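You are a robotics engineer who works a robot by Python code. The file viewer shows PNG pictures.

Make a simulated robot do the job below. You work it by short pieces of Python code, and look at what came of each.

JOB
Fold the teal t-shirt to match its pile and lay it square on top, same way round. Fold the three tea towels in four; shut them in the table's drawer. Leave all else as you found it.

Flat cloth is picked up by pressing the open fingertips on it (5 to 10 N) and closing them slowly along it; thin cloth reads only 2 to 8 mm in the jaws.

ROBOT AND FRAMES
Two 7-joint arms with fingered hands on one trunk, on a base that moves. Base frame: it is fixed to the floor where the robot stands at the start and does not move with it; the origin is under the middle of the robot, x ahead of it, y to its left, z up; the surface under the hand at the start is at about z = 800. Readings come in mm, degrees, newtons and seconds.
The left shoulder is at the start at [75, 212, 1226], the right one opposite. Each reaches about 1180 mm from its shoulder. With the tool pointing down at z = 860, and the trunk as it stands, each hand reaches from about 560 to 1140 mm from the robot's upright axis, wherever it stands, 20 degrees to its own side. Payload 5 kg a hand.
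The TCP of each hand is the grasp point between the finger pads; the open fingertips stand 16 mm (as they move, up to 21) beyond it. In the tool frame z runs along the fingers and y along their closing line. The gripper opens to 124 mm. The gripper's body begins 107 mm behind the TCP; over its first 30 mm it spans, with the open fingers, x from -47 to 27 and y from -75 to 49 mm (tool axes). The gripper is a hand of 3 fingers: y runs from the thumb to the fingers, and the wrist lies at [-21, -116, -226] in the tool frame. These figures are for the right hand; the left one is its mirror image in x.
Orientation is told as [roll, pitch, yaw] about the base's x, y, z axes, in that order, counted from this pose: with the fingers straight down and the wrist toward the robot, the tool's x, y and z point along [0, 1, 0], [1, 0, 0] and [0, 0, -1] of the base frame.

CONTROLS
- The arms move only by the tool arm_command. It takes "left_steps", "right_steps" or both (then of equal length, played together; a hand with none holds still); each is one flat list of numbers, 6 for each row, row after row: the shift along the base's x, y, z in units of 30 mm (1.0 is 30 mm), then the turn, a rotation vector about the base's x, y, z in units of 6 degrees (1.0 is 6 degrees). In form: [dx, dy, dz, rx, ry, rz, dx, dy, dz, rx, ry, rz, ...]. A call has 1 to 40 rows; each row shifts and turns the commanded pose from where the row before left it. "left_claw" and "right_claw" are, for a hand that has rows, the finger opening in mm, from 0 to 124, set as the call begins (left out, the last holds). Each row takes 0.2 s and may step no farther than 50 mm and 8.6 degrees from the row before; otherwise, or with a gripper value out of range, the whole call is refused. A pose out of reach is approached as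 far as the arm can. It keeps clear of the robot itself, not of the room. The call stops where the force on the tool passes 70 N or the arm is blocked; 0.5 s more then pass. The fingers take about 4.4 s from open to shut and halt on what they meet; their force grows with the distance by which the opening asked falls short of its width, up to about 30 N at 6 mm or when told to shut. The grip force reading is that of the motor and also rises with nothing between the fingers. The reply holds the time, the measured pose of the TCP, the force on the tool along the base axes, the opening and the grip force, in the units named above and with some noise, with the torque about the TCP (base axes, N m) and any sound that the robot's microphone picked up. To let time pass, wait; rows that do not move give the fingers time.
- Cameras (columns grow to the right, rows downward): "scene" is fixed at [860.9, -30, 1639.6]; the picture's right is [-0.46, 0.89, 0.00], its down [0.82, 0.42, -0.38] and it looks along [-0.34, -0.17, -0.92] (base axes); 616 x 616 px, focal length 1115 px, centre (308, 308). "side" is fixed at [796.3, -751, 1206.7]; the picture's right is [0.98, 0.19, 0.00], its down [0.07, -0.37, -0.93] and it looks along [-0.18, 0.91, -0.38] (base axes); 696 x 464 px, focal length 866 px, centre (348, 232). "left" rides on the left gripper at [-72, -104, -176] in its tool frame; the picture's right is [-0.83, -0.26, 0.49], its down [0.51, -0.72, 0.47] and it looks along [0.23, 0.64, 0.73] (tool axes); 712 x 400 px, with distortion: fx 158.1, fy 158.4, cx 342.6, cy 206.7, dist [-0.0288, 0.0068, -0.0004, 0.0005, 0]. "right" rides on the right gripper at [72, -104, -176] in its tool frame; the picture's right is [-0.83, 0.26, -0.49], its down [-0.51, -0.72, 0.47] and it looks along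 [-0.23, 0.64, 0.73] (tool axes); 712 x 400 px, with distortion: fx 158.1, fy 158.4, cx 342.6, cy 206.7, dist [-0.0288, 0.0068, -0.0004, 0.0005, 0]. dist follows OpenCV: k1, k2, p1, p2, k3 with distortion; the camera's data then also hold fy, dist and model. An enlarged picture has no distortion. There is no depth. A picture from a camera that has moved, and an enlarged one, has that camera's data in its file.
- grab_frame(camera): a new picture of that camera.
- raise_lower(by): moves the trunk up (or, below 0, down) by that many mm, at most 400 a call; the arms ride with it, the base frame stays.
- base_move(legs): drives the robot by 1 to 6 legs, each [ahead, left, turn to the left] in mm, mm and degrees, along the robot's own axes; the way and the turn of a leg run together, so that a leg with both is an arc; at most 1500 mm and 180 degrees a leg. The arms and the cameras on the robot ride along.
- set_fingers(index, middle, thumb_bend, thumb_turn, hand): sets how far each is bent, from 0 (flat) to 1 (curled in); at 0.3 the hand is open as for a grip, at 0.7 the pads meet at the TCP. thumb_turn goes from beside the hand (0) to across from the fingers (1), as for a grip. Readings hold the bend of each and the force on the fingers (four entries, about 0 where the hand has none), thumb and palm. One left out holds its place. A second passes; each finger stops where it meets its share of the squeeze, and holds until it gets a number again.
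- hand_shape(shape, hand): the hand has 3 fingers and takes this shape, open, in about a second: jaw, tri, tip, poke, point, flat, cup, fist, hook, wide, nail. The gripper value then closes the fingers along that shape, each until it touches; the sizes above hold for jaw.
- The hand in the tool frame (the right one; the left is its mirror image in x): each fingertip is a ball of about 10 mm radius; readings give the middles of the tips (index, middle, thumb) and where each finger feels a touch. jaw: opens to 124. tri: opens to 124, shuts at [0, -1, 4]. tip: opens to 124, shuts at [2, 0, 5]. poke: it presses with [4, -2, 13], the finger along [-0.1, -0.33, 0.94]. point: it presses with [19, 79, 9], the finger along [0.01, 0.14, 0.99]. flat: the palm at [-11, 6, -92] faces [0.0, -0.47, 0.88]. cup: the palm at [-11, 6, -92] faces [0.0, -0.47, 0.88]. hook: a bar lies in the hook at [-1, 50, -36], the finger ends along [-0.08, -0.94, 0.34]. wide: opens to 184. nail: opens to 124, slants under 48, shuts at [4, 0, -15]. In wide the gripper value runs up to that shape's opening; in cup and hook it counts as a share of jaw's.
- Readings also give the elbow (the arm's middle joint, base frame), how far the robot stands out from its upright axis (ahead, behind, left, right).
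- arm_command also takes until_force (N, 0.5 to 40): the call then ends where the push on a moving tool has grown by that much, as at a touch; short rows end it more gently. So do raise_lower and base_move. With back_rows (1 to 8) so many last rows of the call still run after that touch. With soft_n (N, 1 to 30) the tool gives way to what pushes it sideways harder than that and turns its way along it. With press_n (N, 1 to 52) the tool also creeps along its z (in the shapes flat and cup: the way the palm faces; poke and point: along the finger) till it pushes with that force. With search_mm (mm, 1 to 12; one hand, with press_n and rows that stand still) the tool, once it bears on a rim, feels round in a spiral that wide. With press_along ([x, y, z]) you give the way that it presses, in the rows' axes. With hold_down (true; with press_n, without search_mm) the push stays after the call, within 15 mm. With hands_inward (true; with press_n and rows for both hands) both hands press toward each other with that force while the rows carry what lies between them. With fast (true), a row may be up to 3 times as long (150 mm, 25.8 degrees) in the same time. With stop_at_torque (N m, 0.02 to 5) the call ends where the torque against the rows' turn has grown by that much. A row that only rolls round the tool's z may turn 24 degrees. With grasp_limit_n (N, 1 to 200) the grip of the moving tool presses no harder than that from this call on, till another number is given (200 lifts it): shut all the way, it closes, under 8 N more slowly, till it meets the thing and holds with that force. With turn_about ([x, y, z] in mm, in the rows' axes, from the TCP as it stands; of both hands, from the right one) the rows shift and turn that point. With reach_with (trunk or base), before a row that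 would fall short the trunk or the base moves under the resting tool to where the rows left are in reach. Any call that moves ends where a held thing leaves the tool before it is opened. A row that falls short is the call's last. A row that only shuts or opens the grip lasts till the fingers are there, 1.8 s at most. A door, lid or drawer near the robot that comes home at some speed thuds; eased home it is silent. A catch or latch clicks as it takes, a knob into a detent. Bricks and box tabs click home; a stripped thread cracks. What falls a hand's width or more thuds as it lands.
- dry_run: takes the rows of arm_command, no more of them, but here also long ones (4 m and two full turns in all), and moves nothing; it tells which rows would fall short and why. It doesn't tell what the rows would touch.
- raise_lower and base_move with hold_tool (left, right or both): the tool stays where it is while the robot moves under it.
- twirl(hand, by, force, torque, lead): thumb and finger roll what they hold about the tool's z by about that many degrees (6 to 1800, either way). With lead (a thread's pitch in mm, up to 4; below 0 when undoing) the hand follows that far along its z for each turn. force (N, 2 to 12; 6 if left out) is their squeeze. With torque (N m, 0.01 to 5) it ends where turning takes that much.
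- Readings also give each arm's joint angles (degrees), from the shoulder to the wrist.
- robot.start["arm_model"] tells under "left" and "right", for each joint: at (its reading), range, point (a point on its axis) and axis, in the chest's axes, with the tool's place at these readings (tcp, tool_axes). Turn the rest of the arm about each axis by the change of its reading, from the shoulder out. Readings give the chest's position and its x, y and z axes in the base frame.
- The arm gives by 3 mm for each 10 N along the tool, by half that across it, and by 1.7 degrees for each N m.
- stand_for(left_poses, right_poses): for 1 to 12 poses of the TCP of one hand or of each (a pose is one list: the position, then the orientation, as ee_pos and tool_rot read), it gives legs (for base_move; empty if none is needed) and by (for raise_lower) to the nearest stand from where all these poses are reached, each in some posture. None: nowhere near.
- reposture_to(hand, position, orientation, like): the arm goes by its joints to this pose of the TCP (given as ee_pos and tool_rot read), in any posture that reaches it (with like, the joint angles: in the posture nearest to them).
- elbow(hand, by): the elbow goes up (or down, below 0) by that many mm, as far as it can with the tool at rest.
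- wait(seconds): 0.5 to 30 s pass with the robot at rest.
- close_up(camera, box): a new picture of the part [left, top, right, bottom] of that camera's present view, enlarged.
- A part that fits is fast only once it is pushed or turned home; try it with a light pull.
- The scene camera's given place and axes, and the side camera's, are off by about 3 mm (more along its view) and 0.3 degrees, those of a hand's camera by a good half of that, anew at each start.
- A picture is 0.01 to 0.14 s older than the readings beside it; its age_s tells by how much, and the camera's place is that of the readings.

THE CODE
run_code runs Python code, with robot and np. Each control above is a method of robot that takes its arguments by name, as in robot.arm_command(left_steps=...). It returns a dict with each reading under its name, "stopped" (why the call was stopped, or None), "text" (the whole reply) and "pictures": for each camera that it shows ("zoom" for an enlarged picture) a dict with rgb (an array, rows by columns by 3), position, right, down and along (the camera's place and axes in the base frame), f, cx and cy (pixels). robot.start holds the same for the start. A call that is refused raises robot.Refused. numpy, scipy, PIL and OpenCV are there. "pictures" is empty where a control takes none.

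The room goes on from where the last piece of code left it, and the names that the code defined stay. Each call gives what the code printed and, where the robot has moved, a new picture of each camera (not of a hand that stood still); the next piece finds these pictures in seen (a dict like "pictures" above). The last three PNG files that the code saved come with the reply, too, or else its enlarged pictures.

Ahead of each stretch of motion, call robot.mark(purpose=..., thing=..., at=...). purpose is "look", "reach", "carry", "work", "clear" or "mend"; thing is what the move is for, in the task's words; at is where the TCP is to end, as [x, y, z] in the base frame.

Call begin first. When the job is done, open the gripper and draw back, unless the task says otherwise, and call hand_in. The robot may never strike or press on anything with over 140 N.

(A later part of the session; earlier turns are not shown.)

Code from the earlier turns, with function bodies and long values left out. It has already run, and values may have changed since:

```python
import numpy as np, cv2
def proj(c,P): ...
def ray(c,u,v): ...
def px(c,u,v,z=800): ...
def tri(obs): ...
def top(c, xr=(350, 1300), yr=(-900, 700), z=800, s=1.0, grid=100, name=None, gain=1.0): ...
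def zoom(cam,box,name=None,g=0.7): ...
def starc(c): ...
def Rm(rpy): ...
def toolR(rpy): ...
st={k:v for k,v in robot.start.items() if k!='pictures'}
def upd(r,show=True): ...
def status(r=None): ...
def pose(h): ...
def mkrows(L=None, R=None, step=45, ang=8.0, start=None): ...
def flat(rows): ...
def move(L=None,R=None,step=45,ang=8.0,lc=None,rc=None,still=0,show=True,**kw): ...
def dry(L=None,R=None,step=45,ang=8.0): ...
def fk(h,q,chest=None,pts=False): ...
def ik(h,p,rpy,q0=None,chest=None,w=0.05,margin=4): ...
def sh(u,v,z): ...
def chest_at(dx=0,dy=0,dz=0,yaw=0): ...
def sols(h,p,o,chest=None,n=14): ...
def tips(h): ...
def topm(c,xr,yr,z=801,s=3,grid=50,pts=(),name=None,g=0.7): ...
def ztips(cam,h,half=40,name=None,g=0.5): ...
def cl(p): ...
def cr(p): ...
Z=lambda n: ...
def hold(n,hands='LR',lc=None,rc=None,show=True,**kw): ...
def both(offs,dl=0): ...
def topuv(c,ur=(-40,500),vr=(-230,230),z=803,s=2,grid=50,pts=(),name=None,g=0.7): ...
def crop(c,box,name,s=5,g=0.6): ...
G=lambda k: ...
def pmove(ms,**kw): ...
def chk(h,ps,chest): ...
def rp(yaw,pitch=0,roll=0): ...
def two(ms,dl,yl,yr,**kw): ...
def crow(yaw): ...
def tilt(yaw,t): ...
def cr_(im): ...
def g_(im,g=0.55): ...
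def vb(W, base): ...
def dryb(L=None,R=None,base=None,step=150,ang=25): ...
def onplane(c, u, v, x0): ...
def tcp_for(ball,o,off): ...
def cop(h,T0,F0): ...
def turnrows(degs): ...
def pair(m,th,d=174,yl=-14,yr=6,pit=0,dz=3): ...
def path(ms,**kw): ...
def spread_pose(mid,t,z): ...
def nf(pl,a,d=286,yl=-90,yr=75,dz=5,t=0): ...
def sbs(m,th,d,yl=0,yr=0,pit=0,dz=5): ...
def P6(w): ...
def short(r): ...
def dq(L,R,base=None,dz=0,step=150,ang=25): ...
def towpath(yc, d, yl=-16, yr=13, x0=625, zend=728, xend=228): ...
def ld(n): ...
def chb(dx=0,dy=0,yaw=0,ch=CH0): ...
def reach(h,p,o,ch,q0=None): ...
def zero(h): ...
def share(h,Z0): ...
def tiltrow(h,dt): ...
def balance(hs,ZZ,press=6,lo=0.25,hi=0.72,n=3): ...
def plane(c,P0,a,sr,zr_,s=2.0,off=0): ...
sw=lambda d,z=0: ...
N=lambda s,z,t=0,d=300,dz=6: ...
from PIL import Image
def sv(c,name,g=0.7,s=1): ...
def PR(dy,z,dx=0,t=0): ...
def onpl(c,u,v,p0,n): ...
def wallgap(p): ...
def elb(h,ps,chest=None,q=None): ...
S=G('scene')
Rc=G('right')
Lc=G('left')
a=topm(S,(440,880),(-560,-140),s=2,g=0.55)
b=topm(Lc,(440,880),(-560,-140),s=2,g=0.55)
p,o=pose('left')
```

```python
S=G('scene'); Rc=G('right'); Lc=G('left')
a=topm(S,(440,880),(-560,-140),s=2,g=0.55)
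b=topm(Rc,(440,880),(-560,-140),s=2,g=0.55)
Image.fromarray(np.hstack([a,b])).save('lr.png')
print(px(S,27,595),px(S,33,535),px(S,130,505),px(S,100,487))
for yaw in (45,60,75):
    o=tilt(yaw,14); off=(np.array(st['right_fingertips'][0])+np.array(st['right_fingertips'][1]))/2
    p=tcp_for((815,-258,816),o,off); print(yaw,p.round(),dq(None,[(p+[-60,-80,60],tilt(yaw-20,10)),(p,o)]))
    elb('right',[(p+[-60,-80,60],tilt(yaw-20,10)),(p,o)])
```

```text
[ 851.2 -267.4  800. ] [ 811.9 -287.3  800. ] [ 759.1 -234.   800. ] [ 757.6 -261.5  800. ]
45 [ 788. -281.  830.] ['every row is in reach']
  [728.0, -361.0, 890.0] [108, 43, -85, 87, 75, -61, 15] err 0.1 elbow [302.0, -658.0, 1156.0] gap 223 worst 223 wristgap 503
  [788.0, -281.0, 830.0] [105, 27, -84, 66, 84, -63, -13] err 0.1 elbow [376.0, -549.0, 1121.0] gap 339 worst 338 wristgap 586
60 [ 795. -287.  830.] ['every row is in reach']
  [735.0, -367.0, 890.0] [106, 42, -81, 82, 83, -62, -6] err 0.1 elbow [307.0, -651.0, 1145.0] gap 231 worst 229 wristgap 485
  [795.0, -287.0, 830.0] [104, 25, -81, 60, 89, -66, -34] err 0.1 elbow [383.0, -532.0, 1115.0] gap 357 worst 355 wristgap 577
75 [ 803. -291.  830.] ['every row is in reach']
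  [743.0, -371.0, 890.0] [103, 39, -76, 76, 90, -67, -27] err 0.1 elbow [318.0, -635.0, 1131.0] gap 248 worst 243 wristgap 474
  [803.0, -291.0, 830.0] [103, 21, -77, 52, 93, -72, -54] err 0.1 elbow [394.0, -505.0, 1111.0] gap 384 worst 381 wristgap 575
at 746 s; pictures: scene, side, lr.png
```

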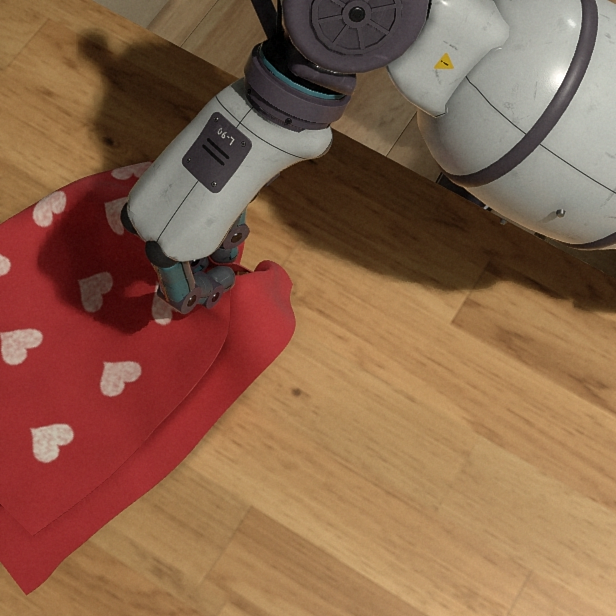

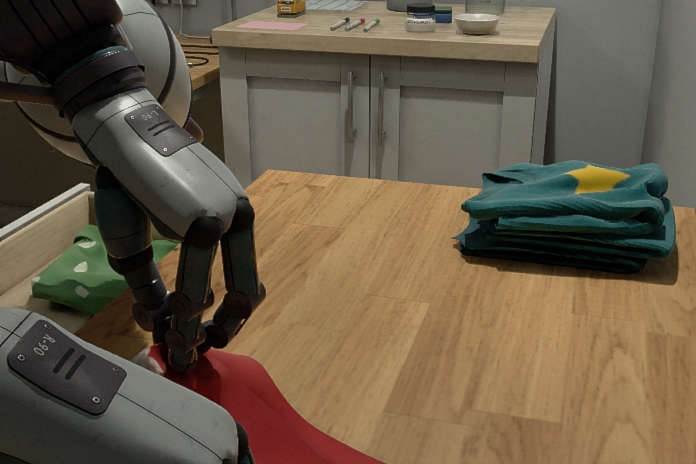

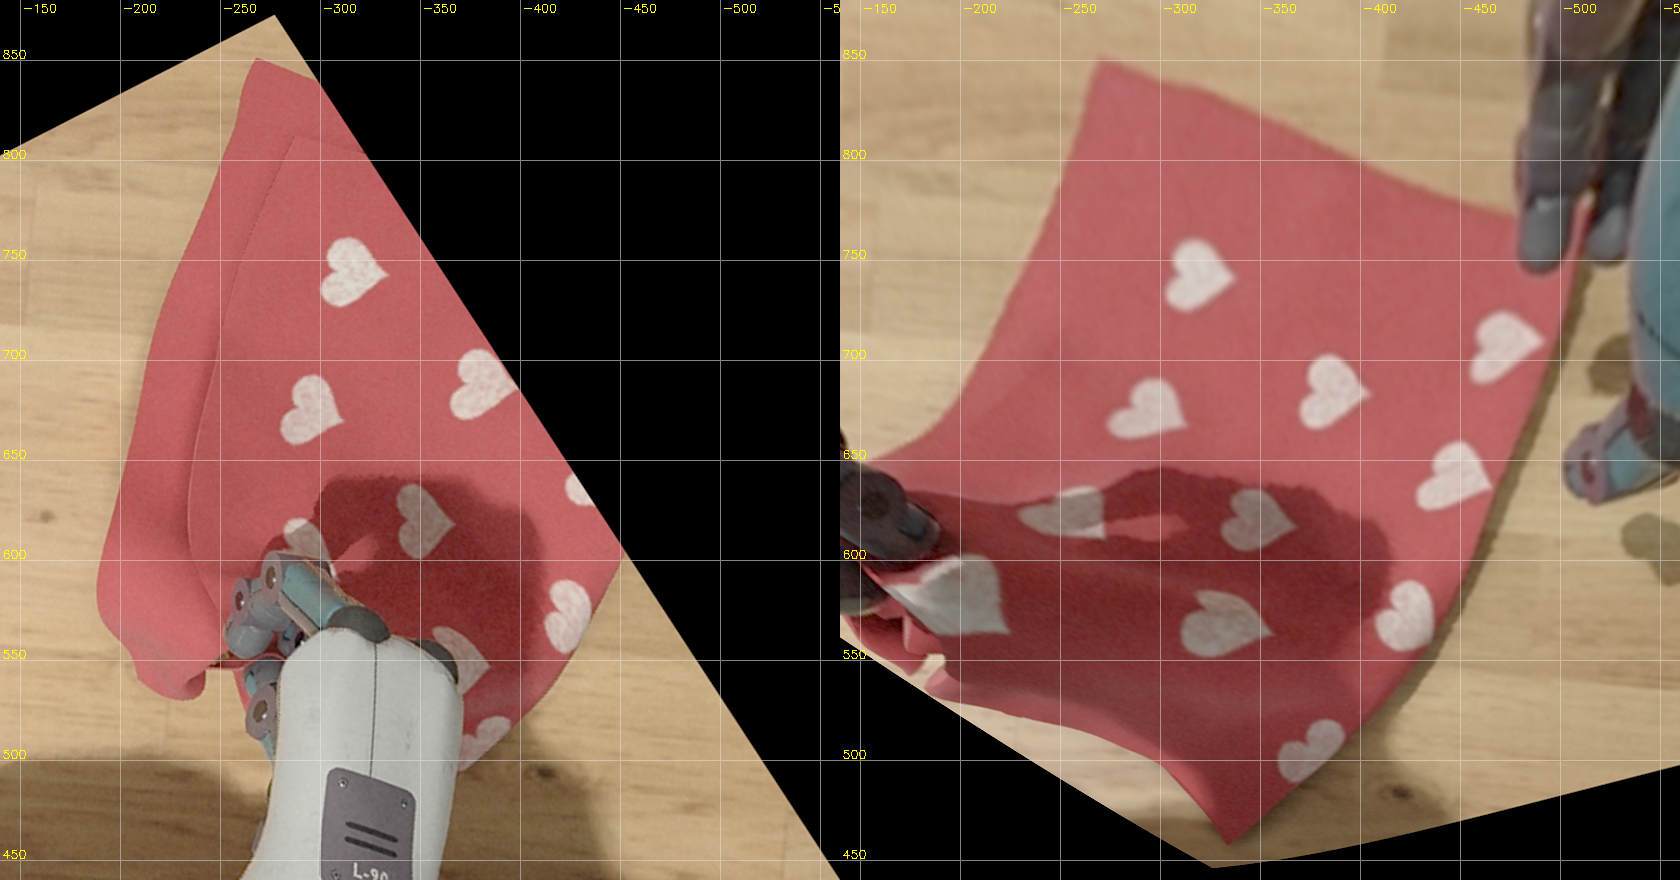

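```python
o=tilt(66,14); off=(np.array(st['right_fingertips'][0])+np.array(st['right_fingertips'][1]))/2
p=tcp_for((822,-274,816),o,off); print(p)
robot.mark(purpose='mend',thing='red tea towel',at=p.round().tolist())
R=[((735,-400,890),tilt(40,7)),(p+[-8,-12,35],tilt(62,13)),(p+[0,0,5],o)]
elb('right',R)
move(None,R,step=35,show=False)
hold(5,'R',press_n=12,hold_down=True)
```

```text
[ 805.06170164 -304.79119067  829.52346574]
  [735, -400, 890] [104, 45, -79, 83, 85, -59, -10] err 0.1 elbow [286.0, -671.0, 1141.0] gap 209 worst 207 wristgap 443
  [797.0, -317.0, 865.0] [105, 27, -79, 60, 92, -69, -38] err 0.1 elbow [377.0, -550.0, 1130.0] gap 338 worst 335 wristgap 544
  [805.0, -305.0, 835.0] [104, 24, -79, 55, 92, -69, -44] err 0.0 elbow [388.0, -523.0, 1118.0] gap 366 worst 363 wristgap 560
  >> ["right joints allow a turn about the tool's z of: [90.0, -30.0]", 'stops so far: 1']
t 749.6 stopped: None
  L [580.3, -259.7, 903.1] [0.1, -0.3, -17.8] F [-0.6, 0.4, 0.1] open 0.0 grip 29.9 ff [0.1, 0.1, 0.0, 0.0, 0.0, 0.0] q [74, 16, -52, 113, 22, -99, 48]
  R [804.0, -305.3, 828.7] [0.1, 12.9, 65.6] F [-0.6, 1.0, 12.9] open 55.1 grip 0.2 ff [0.0, 0.0, 0.1, 0.0, 0.1, 0.1] q [105, 24, -84, 55, 97, -66, -45]
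  >> ['stops so far: 1']
at 750 s; pictures: scene, right, side
```

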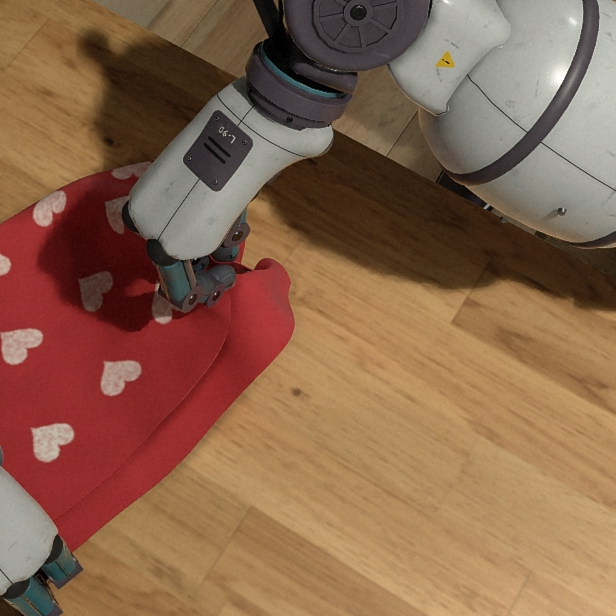

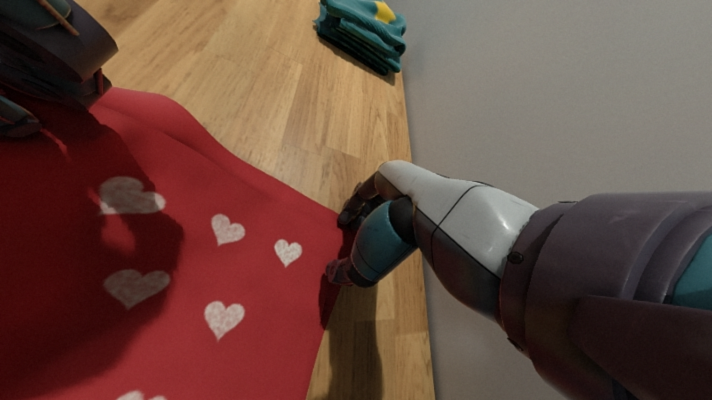

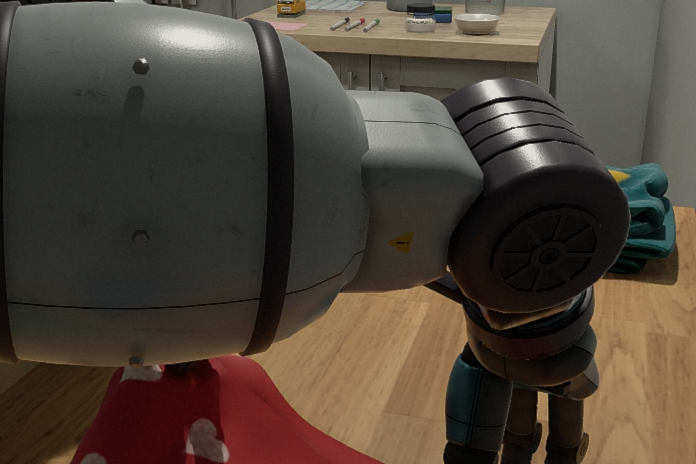

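```python
p,o=pose('left')
robot.mark(purpose='mend',thing='red tea towel',at=(p+[-26,4,20]).round().tolist())
move([(p+[-26,4,20],o)],None,step=4,grasp_limit_n=2.5,still=2)
print(st['left_fingertips'])
z=zoom('right',[0,0,300,220],'z1.png',0.5)
z=zoom('left',[270,180,560,380],'z3.png',0.45)
```

```text
t 752.5 stopped: None
  L [554.4, -256.5, 922.4] [0.1, -0.3, -17.8] F [-0.7, 0.0, 0.1] open 0.0 grip 2.5 ff [0.0, 0.0, 0.1, 0.0, 0.1, 0.1] q [74, 16, -52, 117, 22, -103, 49]
  R [803.7, -306.6, 829.1] [0.0, 13.1, 65.6] F [-1.0, -2.1, 12.4] open 55.9 grip 0.2 ff [0.1, 0.1, 0.0, 0.1, 0.0, 0.0] q [106, 24, -84, 55, 96, -66, -45]
  >> ["left joints allow a turn about the tool's z of: [200.0, -20.0]", 'stops so far: 1']
[[-8.4, 3.2, 5.2], [15.8, 3.6, 4.9], [2.4, -14.2, 4.0]]
at 753 s; pictures: scene, left, side, z1.png, z3.png
```

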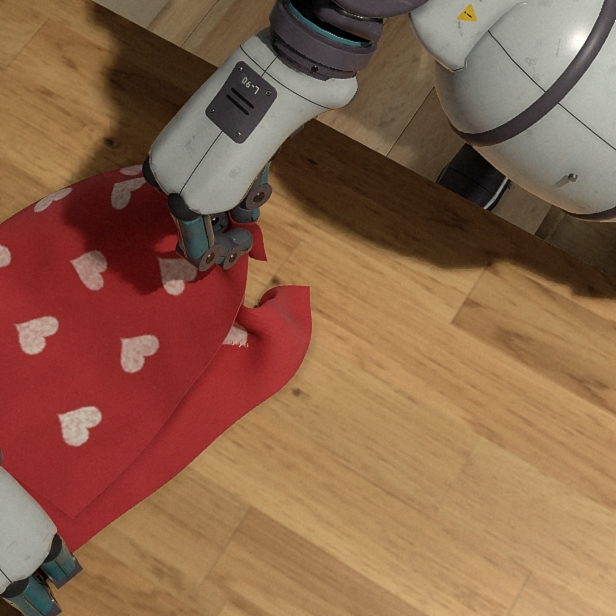

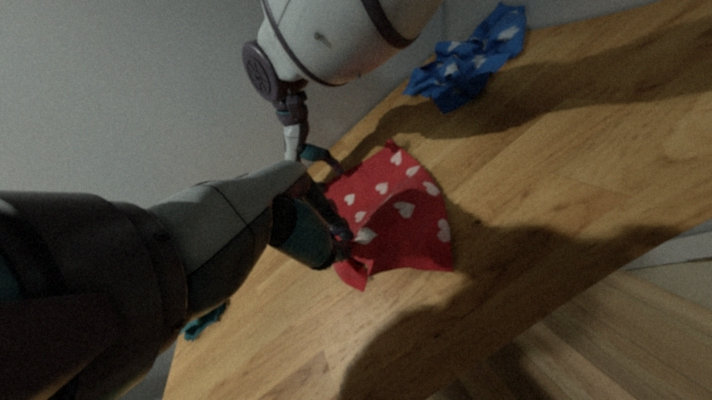

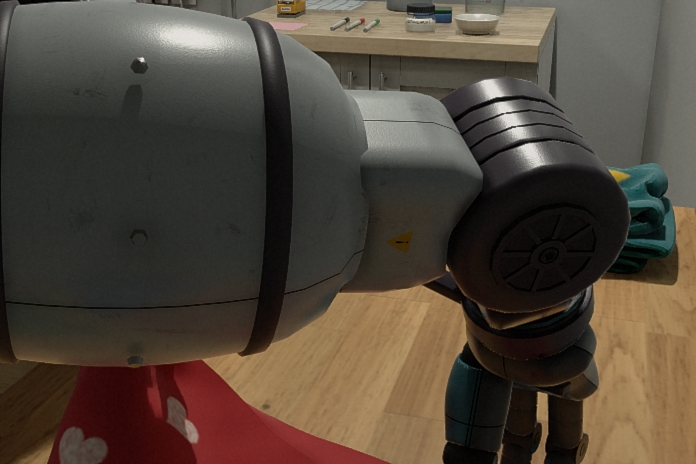

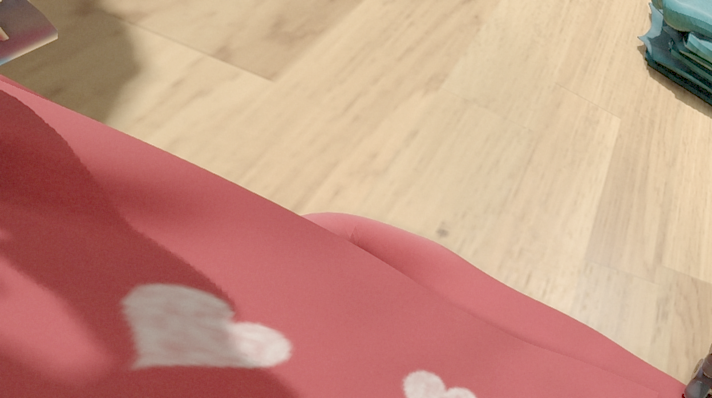

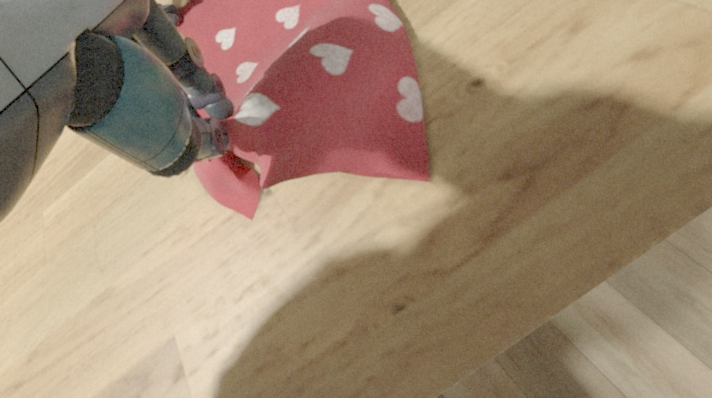

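```python
S=G('scene'); Lc=G('left')
a=topm(S,(440,880),(-560,-140),s=2,g=0.55)
b=topm(Lc,(440,880),(-560,-140),s=2,g=0.55)
Image.fromarray(np.hstack([a,b])).save('lr.png')
z=zoom('scene',[190,220,350,400],'z1.png',0.5)
z=zoom('left',[320,230,410,300],'z3.png',0.45)
```

```text
at 753 s; pictures: lr.png, z1.png, z3.png
```

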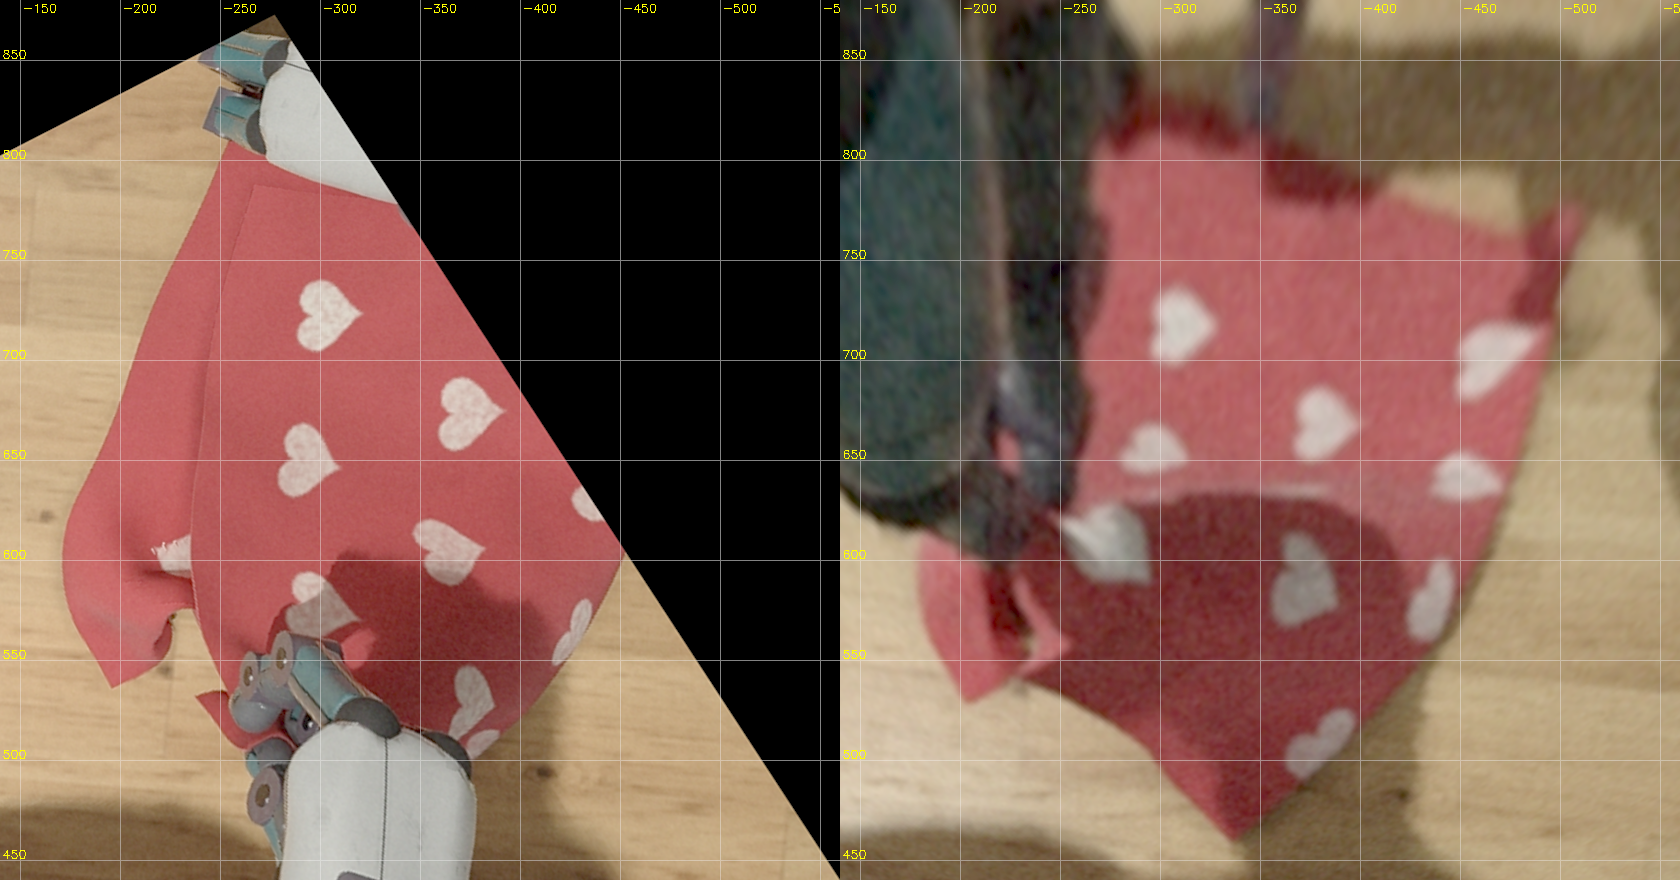

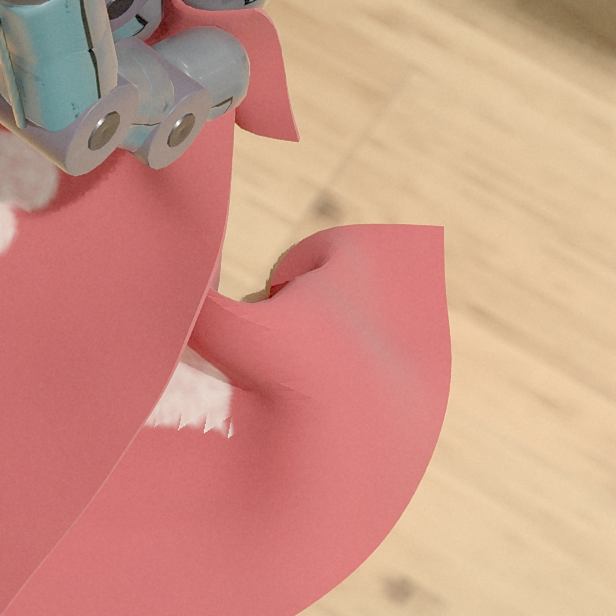

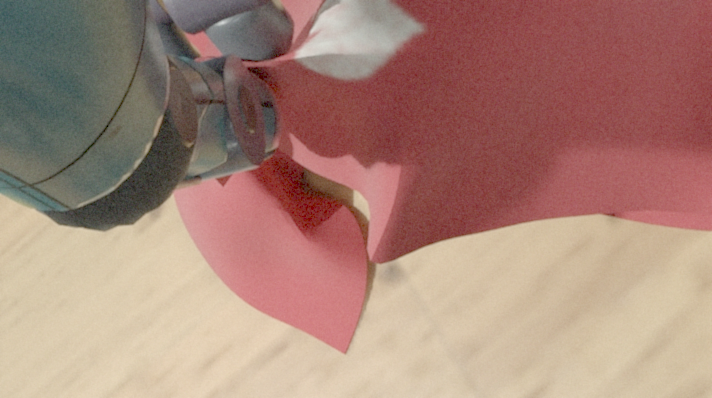

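```python
def ee(m,a,z,d=232,t=0,yl=-10,yr=0):
    e=np.array([np.cos(np.radians(a)),np.sin(np.radians(a)),0]); c=np.array([m[0],m[1],z],float)
    return (c-e*d/2,tilt(a+yl,t)),(c+e*d/2+[0,0,5.5],tilt(a+yr,t))
Lp=((578,-204,816),tilt(0,0)); Rp=((806,-264,821),tilt(-22,0))
print(dq([((525,-325,890),tilt(-18,0)),((560,-240,880),tilt(-8,0)),Lp],[((800,-305,860),tilt(60,10)),((795,-285,865),tilt(20,0)),Rp]))
qr=elb('right',[((800,-305,860),tilt(60,10)),((795,-285,865),tilt(20,0)),Rp]); ql=elb('left',[((525,-325,890),tilt(-18,0)),Lp])
for t in (-15,-25,-35):
    W=[(Lp,Rp),ee((685,-200),-12,1000,t=t*0.4),ee((675,-90),-8,1295,t=t),ee((655,-345),-8,1025,t=t*0.5),ee((675,-100),-8,835)]
    print(t,dq([w[0] for w in W],[w[1] for w in W]))
    print(t,'dz140',dq([w[0] for w in W[1:-1]],[w[1] for w in W[1:-1]],dz=140))
```

```text
['every row is in reach']
  [800, -305, 860] [106, 28, -83, 61, 96, -64, -36] err 0.0 elbow [375.0, -554.0, 1137.0] gap 334 worst 332 wristgap 544
  [795, -285, 865] [100, 35, -77, 82, 60, -56, 24] err 0.1 elbow [333.0, -602.0, 1099.0] gap 282 worst 277 wristgap 572
  [806, -264, 821] [96, 26, -77, 80, 35, -77, 73] err 0.1 elbow [362.0, -537.0, 1063.0] gap 350 worst 344 wristgap 675
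  [525, -325, 890] [73, 9, -58, 113, 17, -103, 53] err 0.0 elbow [356.0, 112.0, 899.0] gap 995 worst 471 wristgap 622
  [578, -204, 816] [66, 19, -54, 113, 10, -100, 61] err 0.0 elbow [314.0, 199.0, 873.0] gap 1078 worst 488 wristgap 712
-15 ['every row is in reach']
-15 dz140 ['every row is in reach']
-25 ['every row is in reach']
-25 dz140 ['every row is in reach']
-35 ['left hand would fall short: row 9, 10 (row 9: the arm would meet the other arm; short by 85.0 mm and 6.0 degrees; another posture of th']
-35 dz140 ['left hand would fall short: row 7, 8 (row 7: the arm would meet the other arm; short by 88.0 mm and 6.0 degrees; another posture of the']
at 753 s; pictures: scene, side
```

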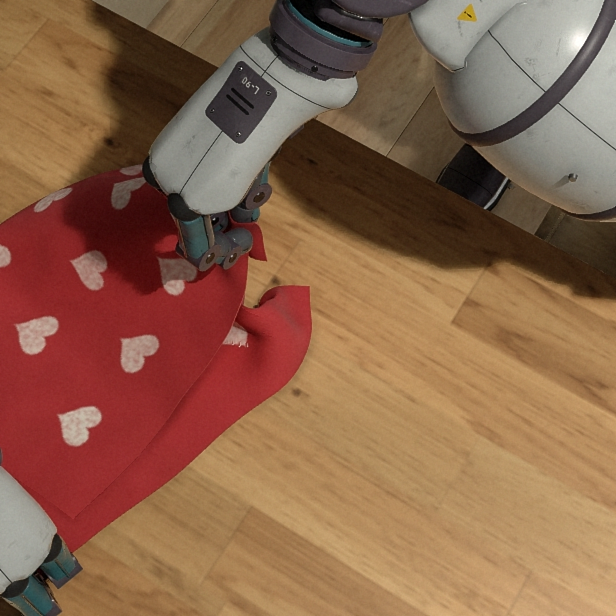

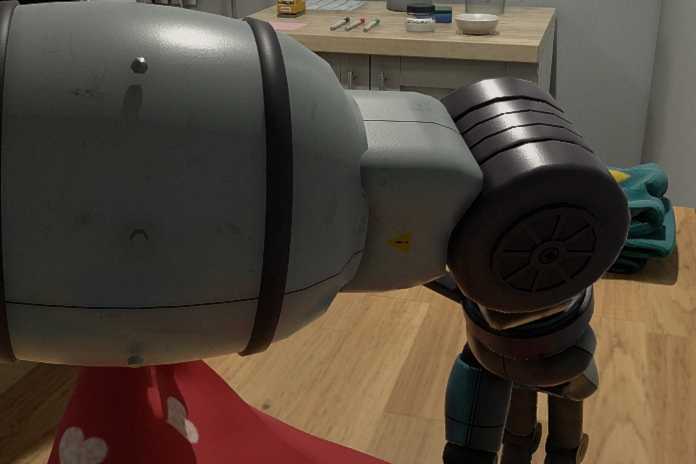

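```python
robot.mark(purpose='mend',thing='red tea towel',at=[530,-318,885])
move([((530,-318,885),tilt(-18,0))],None,step=18,show=False)
hold(5,'L',lc=52,grasp_limit_n=200,show=False)
robot.mark(purpose='reach',thing='red tea towel',at=[578,-204,850])
L=[((535,-305,905),tilt(-16,0)),((560,-245,895),tilt(-8,0)),((575,-208,862),tilt(-2,0))]
R=[((802,-305,858),tilt(60,11)),((800,-285,868),tilt(22,3)),((806,-264,862),tilt(-15,0))]
print(dq(L,R))
move(L,R,step=30,lc=52,rc=52)
S=G('scene'); Lc=G('left'); Rc=G('right')
tl=[t[:2] for t in tips('left')]; tr=[t[:2] for t in tips('right')]
a=topm(S,(480,880),(-400,-120),s=2,g=0.55,pts=[(t[0]+8,t[1]+8) for t in tl]+[(t[0]+2,t[1]+2) for t in tr])
b=topm(Lc,(480,880),(-400,-120),s=2,g=0.55,pts=tl)
c=topm(Rc,(480,880),(-400,-120),s=2,g=0.55,pts=tr)
Image.fromarray(np.hstack([a,b,c])).save('lr.png')
```

```text
>> ["left joints allow a turn about the tool's z of: [150.0, -20.0]", 'stops so far: 1']
['every row is in reach']
t 759.6 stopped: None
  L [575.7, -207.6, 861.7] [0.1, 0.1, -2.1] F [-0.8, 0.1, 0.3] open 49.7 grip 0.0 ff [0.1, 0.1, 0.0, 0.0, 0.1, 0.0] q [72, 20, -55, 116, 16, -104, 62]
  R [805.8, -265.4, 855.2] [0.1, 1.0, -14.8] F [-0.5, -0.7, 0.2] open 51.0 grip 0.0 ff [0.0, 0.1, 0.0, 0.0, 0.0, 0.1] q [108, 28, -91, 82, 48, -68, 72]
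  >> ["left joints allow a turn about the tool's z of: [130.0, -20.0]", "right joints allow a turn about the tool's z of: [100.0, -120.0]", 'stops so far: 1']
at 760 s; pictures: scene, right, left, side, lr.png
```

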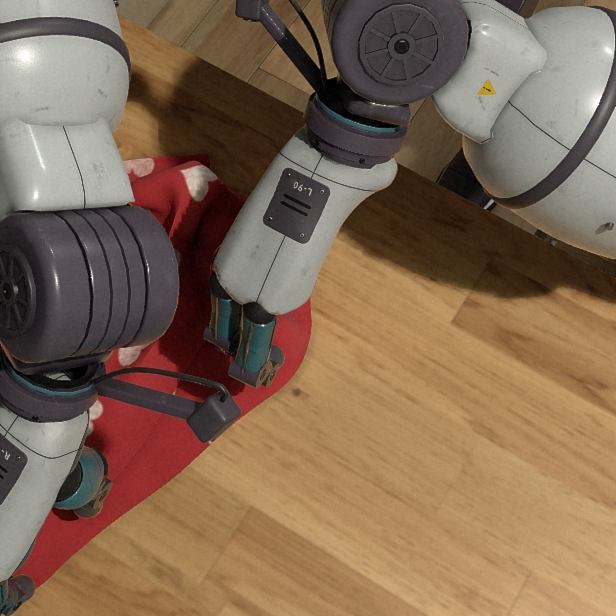

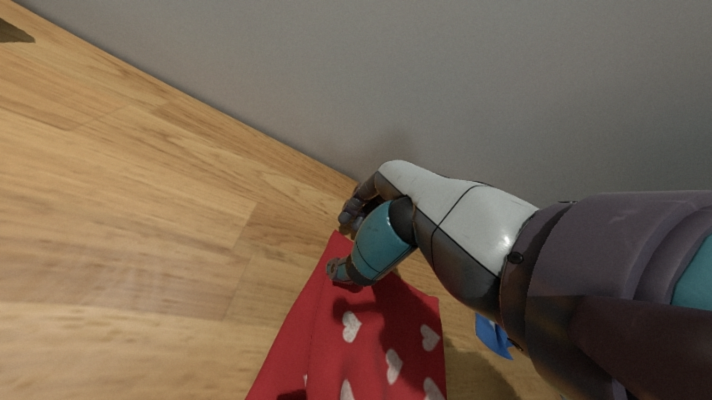

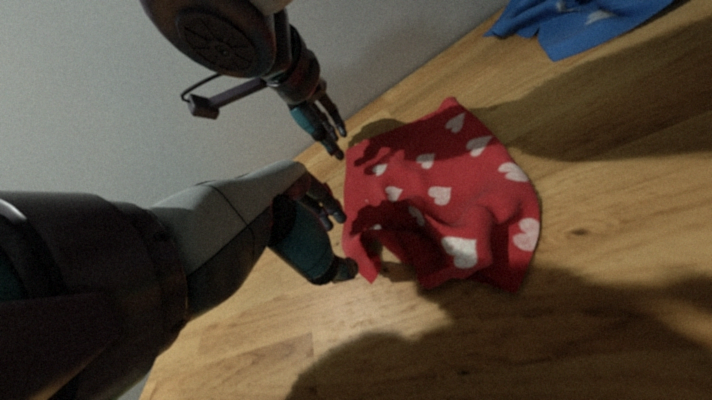

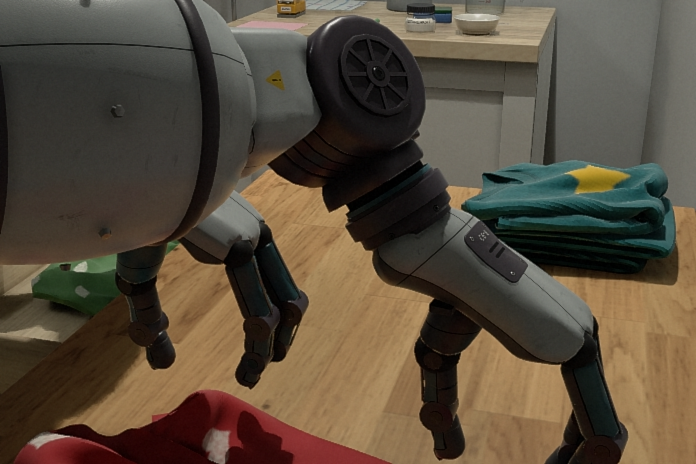

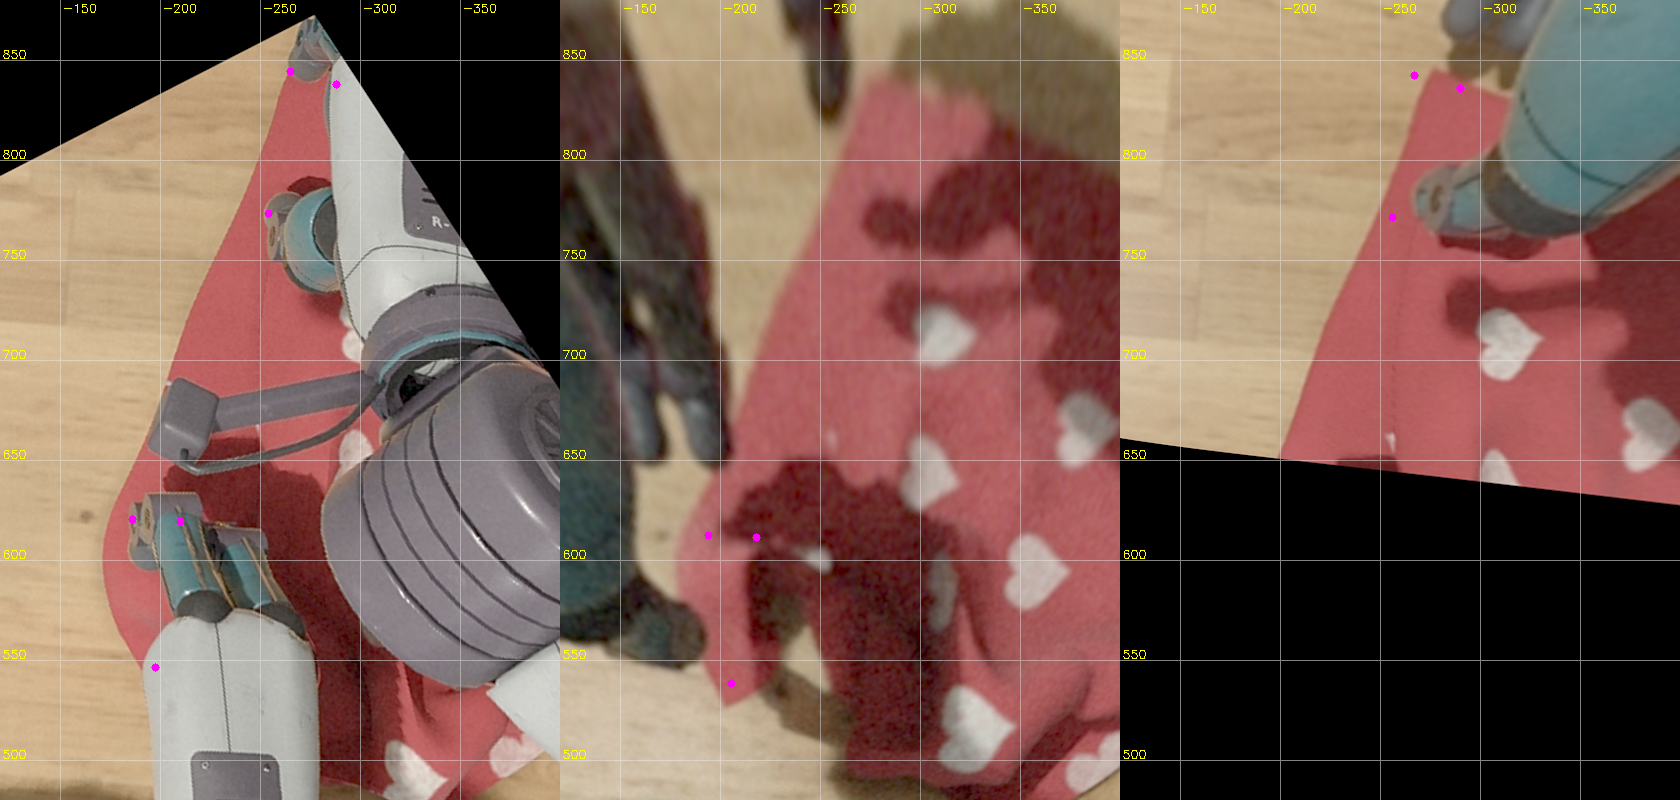

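```python
zr=zoom('right',[250,210,410,330],None); c=topm(zr,(700,880),(-340,-200),s=4,g=0.45,pts=tr,name='z1.png')
zl=zoom('left',[320,170,500,310],'z2.png',0.45)
zd=zoom('side',[0,330,320,464],'z3.png',0.5)
```

```text
at 760 s; pictures: z1.png, z2.png, z3.png
```

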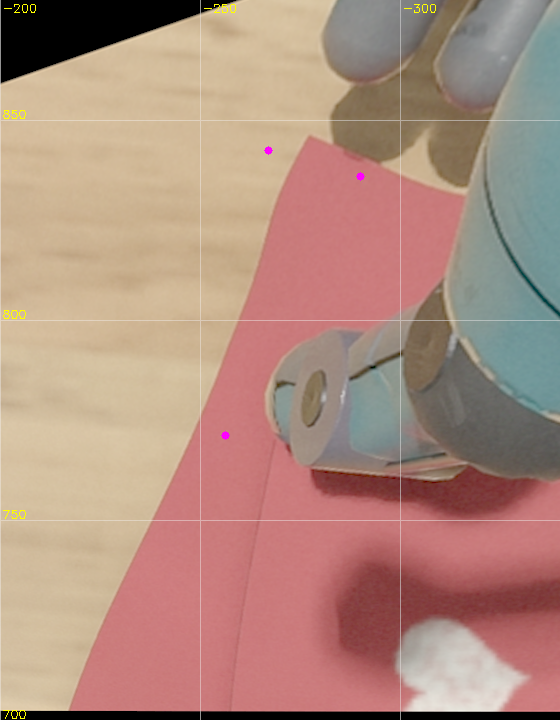

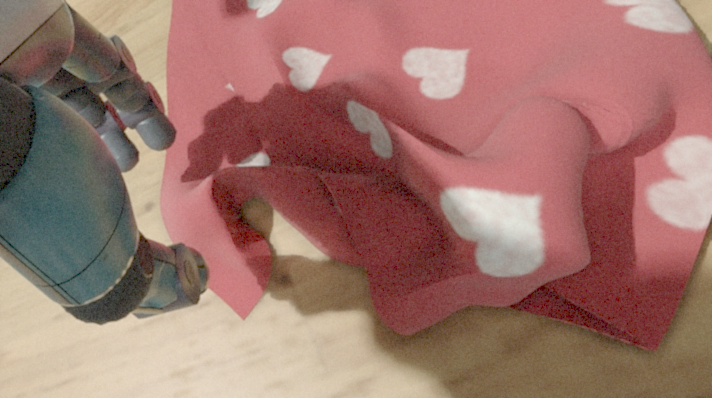

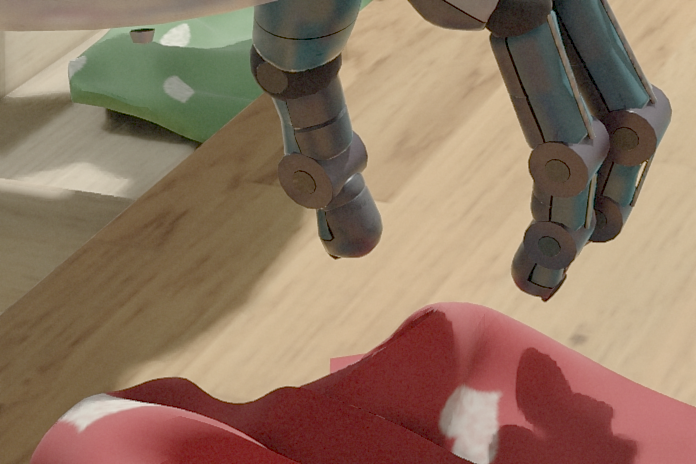

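```python
ol=tilt(-10,-12); offl=st['left_fingertips'][2]
pl=tcp_for((539,-204,809.5),ol,offl)
orr=tilt(30,-0.5); offr=st['right_fingertips'][0]
pr=tcp_for((820,-281,816),orr,offr)
print(pl,pr)
robot.mark(purpose='mend',thing='red tea towel',at=pl.round().tolist())
L=[(pl+[0,0,25],ol),(pl+[0,0,5],ol)]; R=[(pr+[0,0,25],orr),(pr+[0,0,5],orr)]
print(dq(L,R))
move(L,R,step=25,show=False)
hold(4,press_n=6)
pl,ol=pose('left'); pr,orr=pose('right')
e=np.array([np.cos(np.radians(30)),np.sin(np.radians(30)),0])
move([(pl+[-2,46,0],tilt(-14,-12))],[(pr-e*19,orr)],step=6,rc=94,press_n=6,still=1)
S=G('scene'); Lc=G('left'); Rc=G('right')
tl=[t[:2] for t in tips('left')]; tr=[t[:2] for t in tips('right')]
a=topm(S,(480,880),(-400,-120),s=2,g=0.55,pts=[(t[0]+8,t[1]+8) for t in tl]+[(t[0]+2,t[1]+2) for t in tr])
b=topm(Lc,(480,880),(-400,-120),s=2,g=0.55,pts=tl)
c=topm(Rc,(480,880),(-400,-120),s=2,g=0.55,pts=tr)
Image.fromarray(np.hstack([a,b,c])).save('lr.png')
```

```text
[ 574.33113256 -210.63600257  821.23006998] [ 792.58648558 -305.60292402  820.68565434]
['every row is in reach']
  >> ["left joints allow a turn about the tool's z of: [260.0, -40.0]", "right joints allow a turn about the tool's z of: [160.0, -90.0]", 'stops so far: 1']
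t 762.6 stopped: None
  L [574.3, -210.8, 823.0] [-0.2, -12.0, -10.1] F [-1.6, 0.3, 4.2] open 49.7 grip 0.0 ff [0.0, 0.0, 0.1, 0.1, 3.6, 0.0] q [67, 26, -61, 119, 5, -88, 61]
  R [792.7, -305.2, 821.5] [-0.1, -0.4, 29.9] F [-0.7, -0.5, 6.6] open 51.3 grip 0.1 ff [0.1, 0.1, 0.1, 0.1, 0.0, 0.0] q [105, 36, -91, 78, 75, -42, 10]
  >> ['stops so far: 1']
t 764.8 stopped: None
  L [572.5, -165.8, 822.7] [-0.1, -11.9, -13.8] F [-0.1, -2.7, 9.4] open 51.3 grip 0.0 ff [0.0, 0.1, 0.0, 0.0, 7.6, 0.0] q [66, 32, -59, 122, 9, -83, 58]
  R [775.9, -314.5, 820.7] [-0.2, -0.4, 30.0] F [-0.7, -0.5, 4.6] open 49.4 grip 2.0 ff [0.0, 0.0, 0.0, 0.0, 0.0, 0.0] q [105, 39, -91, 81, 74, -42, 12]
  >> ["left joints allow a turn about the tool's z of: [250.0, -50.0]", "right joints allow a turn about the tool's z of: [180.0, -100.0]", 'stops so far: 1']
at 765 s; pictures: scene, right, left, side, lr.png
```

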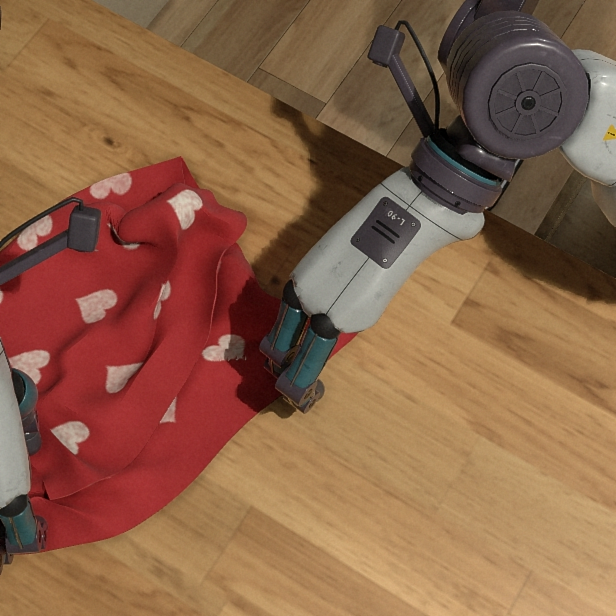

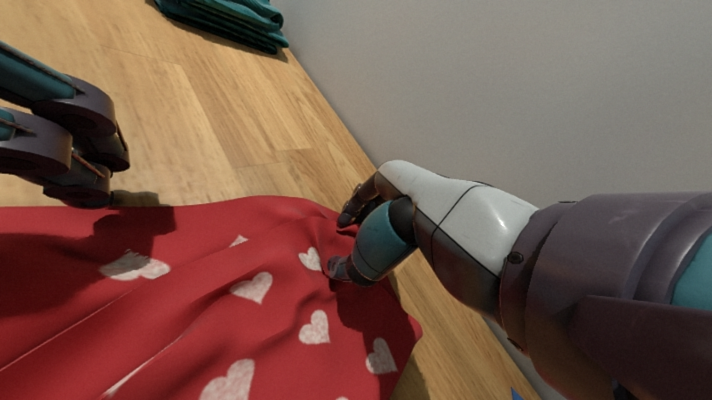

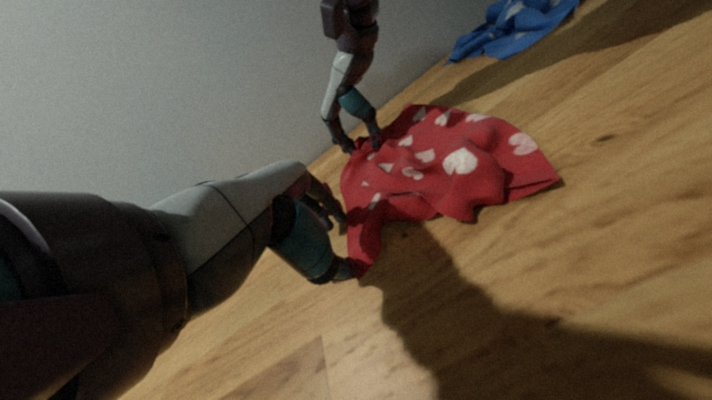

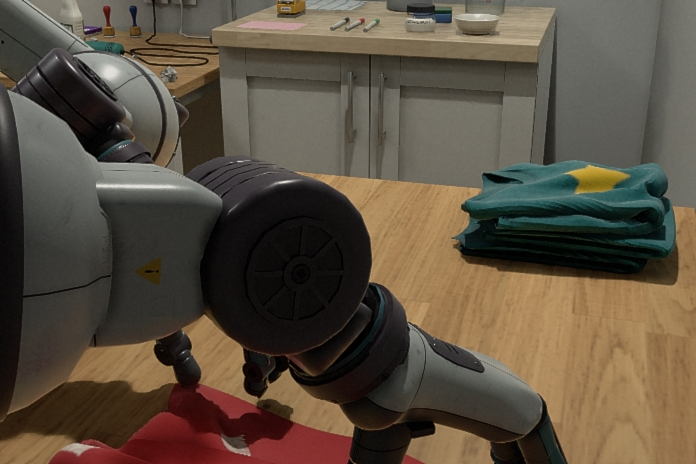

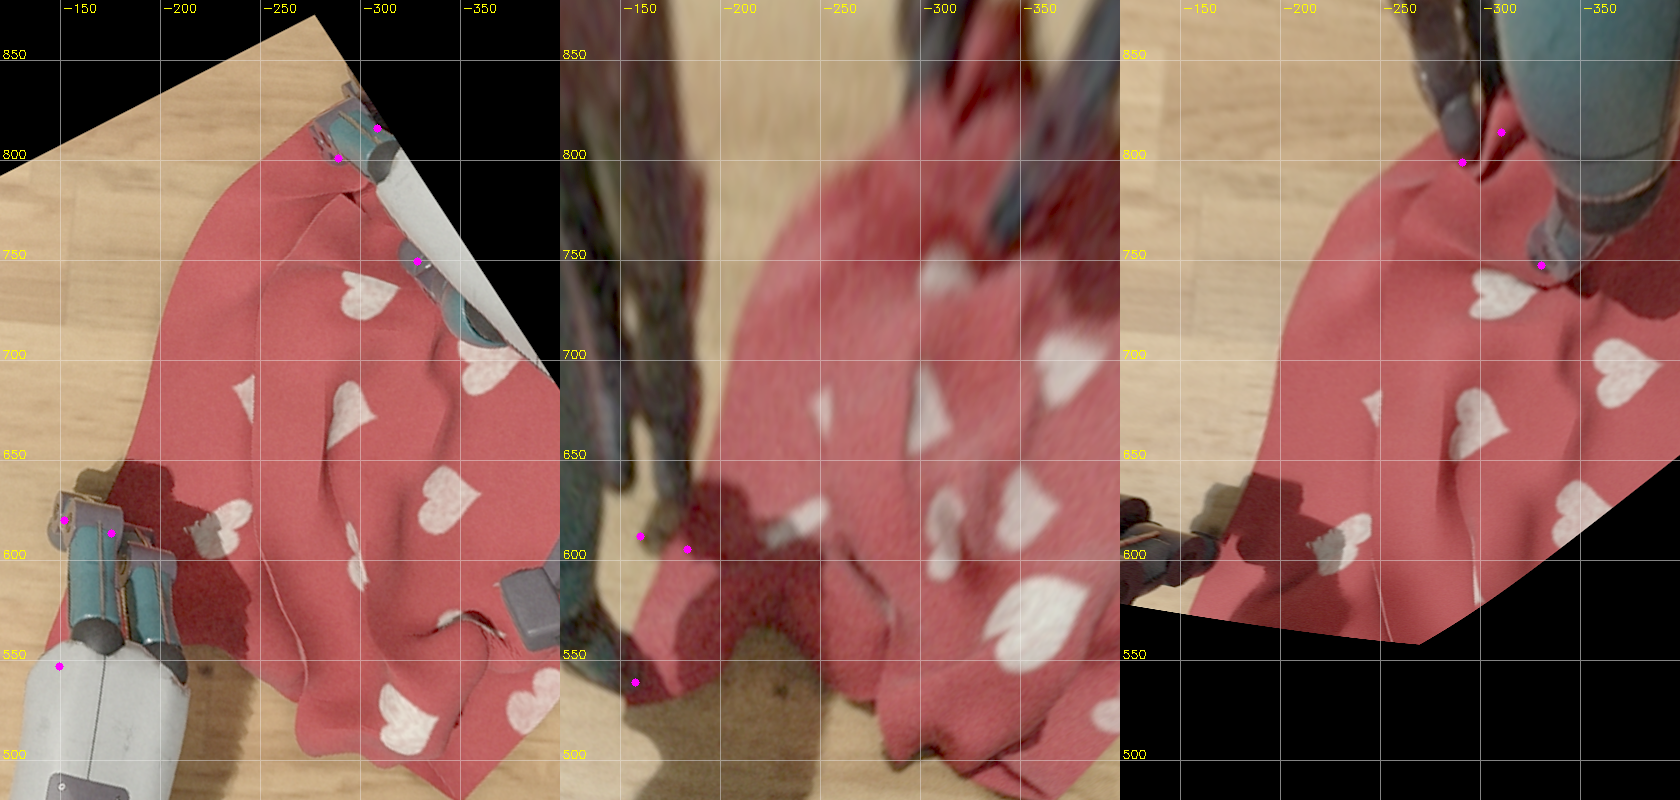

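```python
zr=zoom('right',[240,160,420,310],'z1.png',0.45)
zs=zoom('scene',[0,420,196,616],'z2.png',0.5)
zl=zoom('left',[320,90,440,190],'z3.png',0.45)
print(st['right_fingertips'],st['right_bend'],np.round(tips('right')))
```

```text
[[8.8, 31.5, 4.5], [-15.8, 34.8, 3.8], [0.2, -33.1, 3.6]] [0.55, 0.54, 0.54, 1.0] [[ 799. -291.  816.]
 [ 814. -311.  817.]
 [ 747. -331.  817.]]
at 765 s; pictures: z1.png, z2.png, z3.png
```

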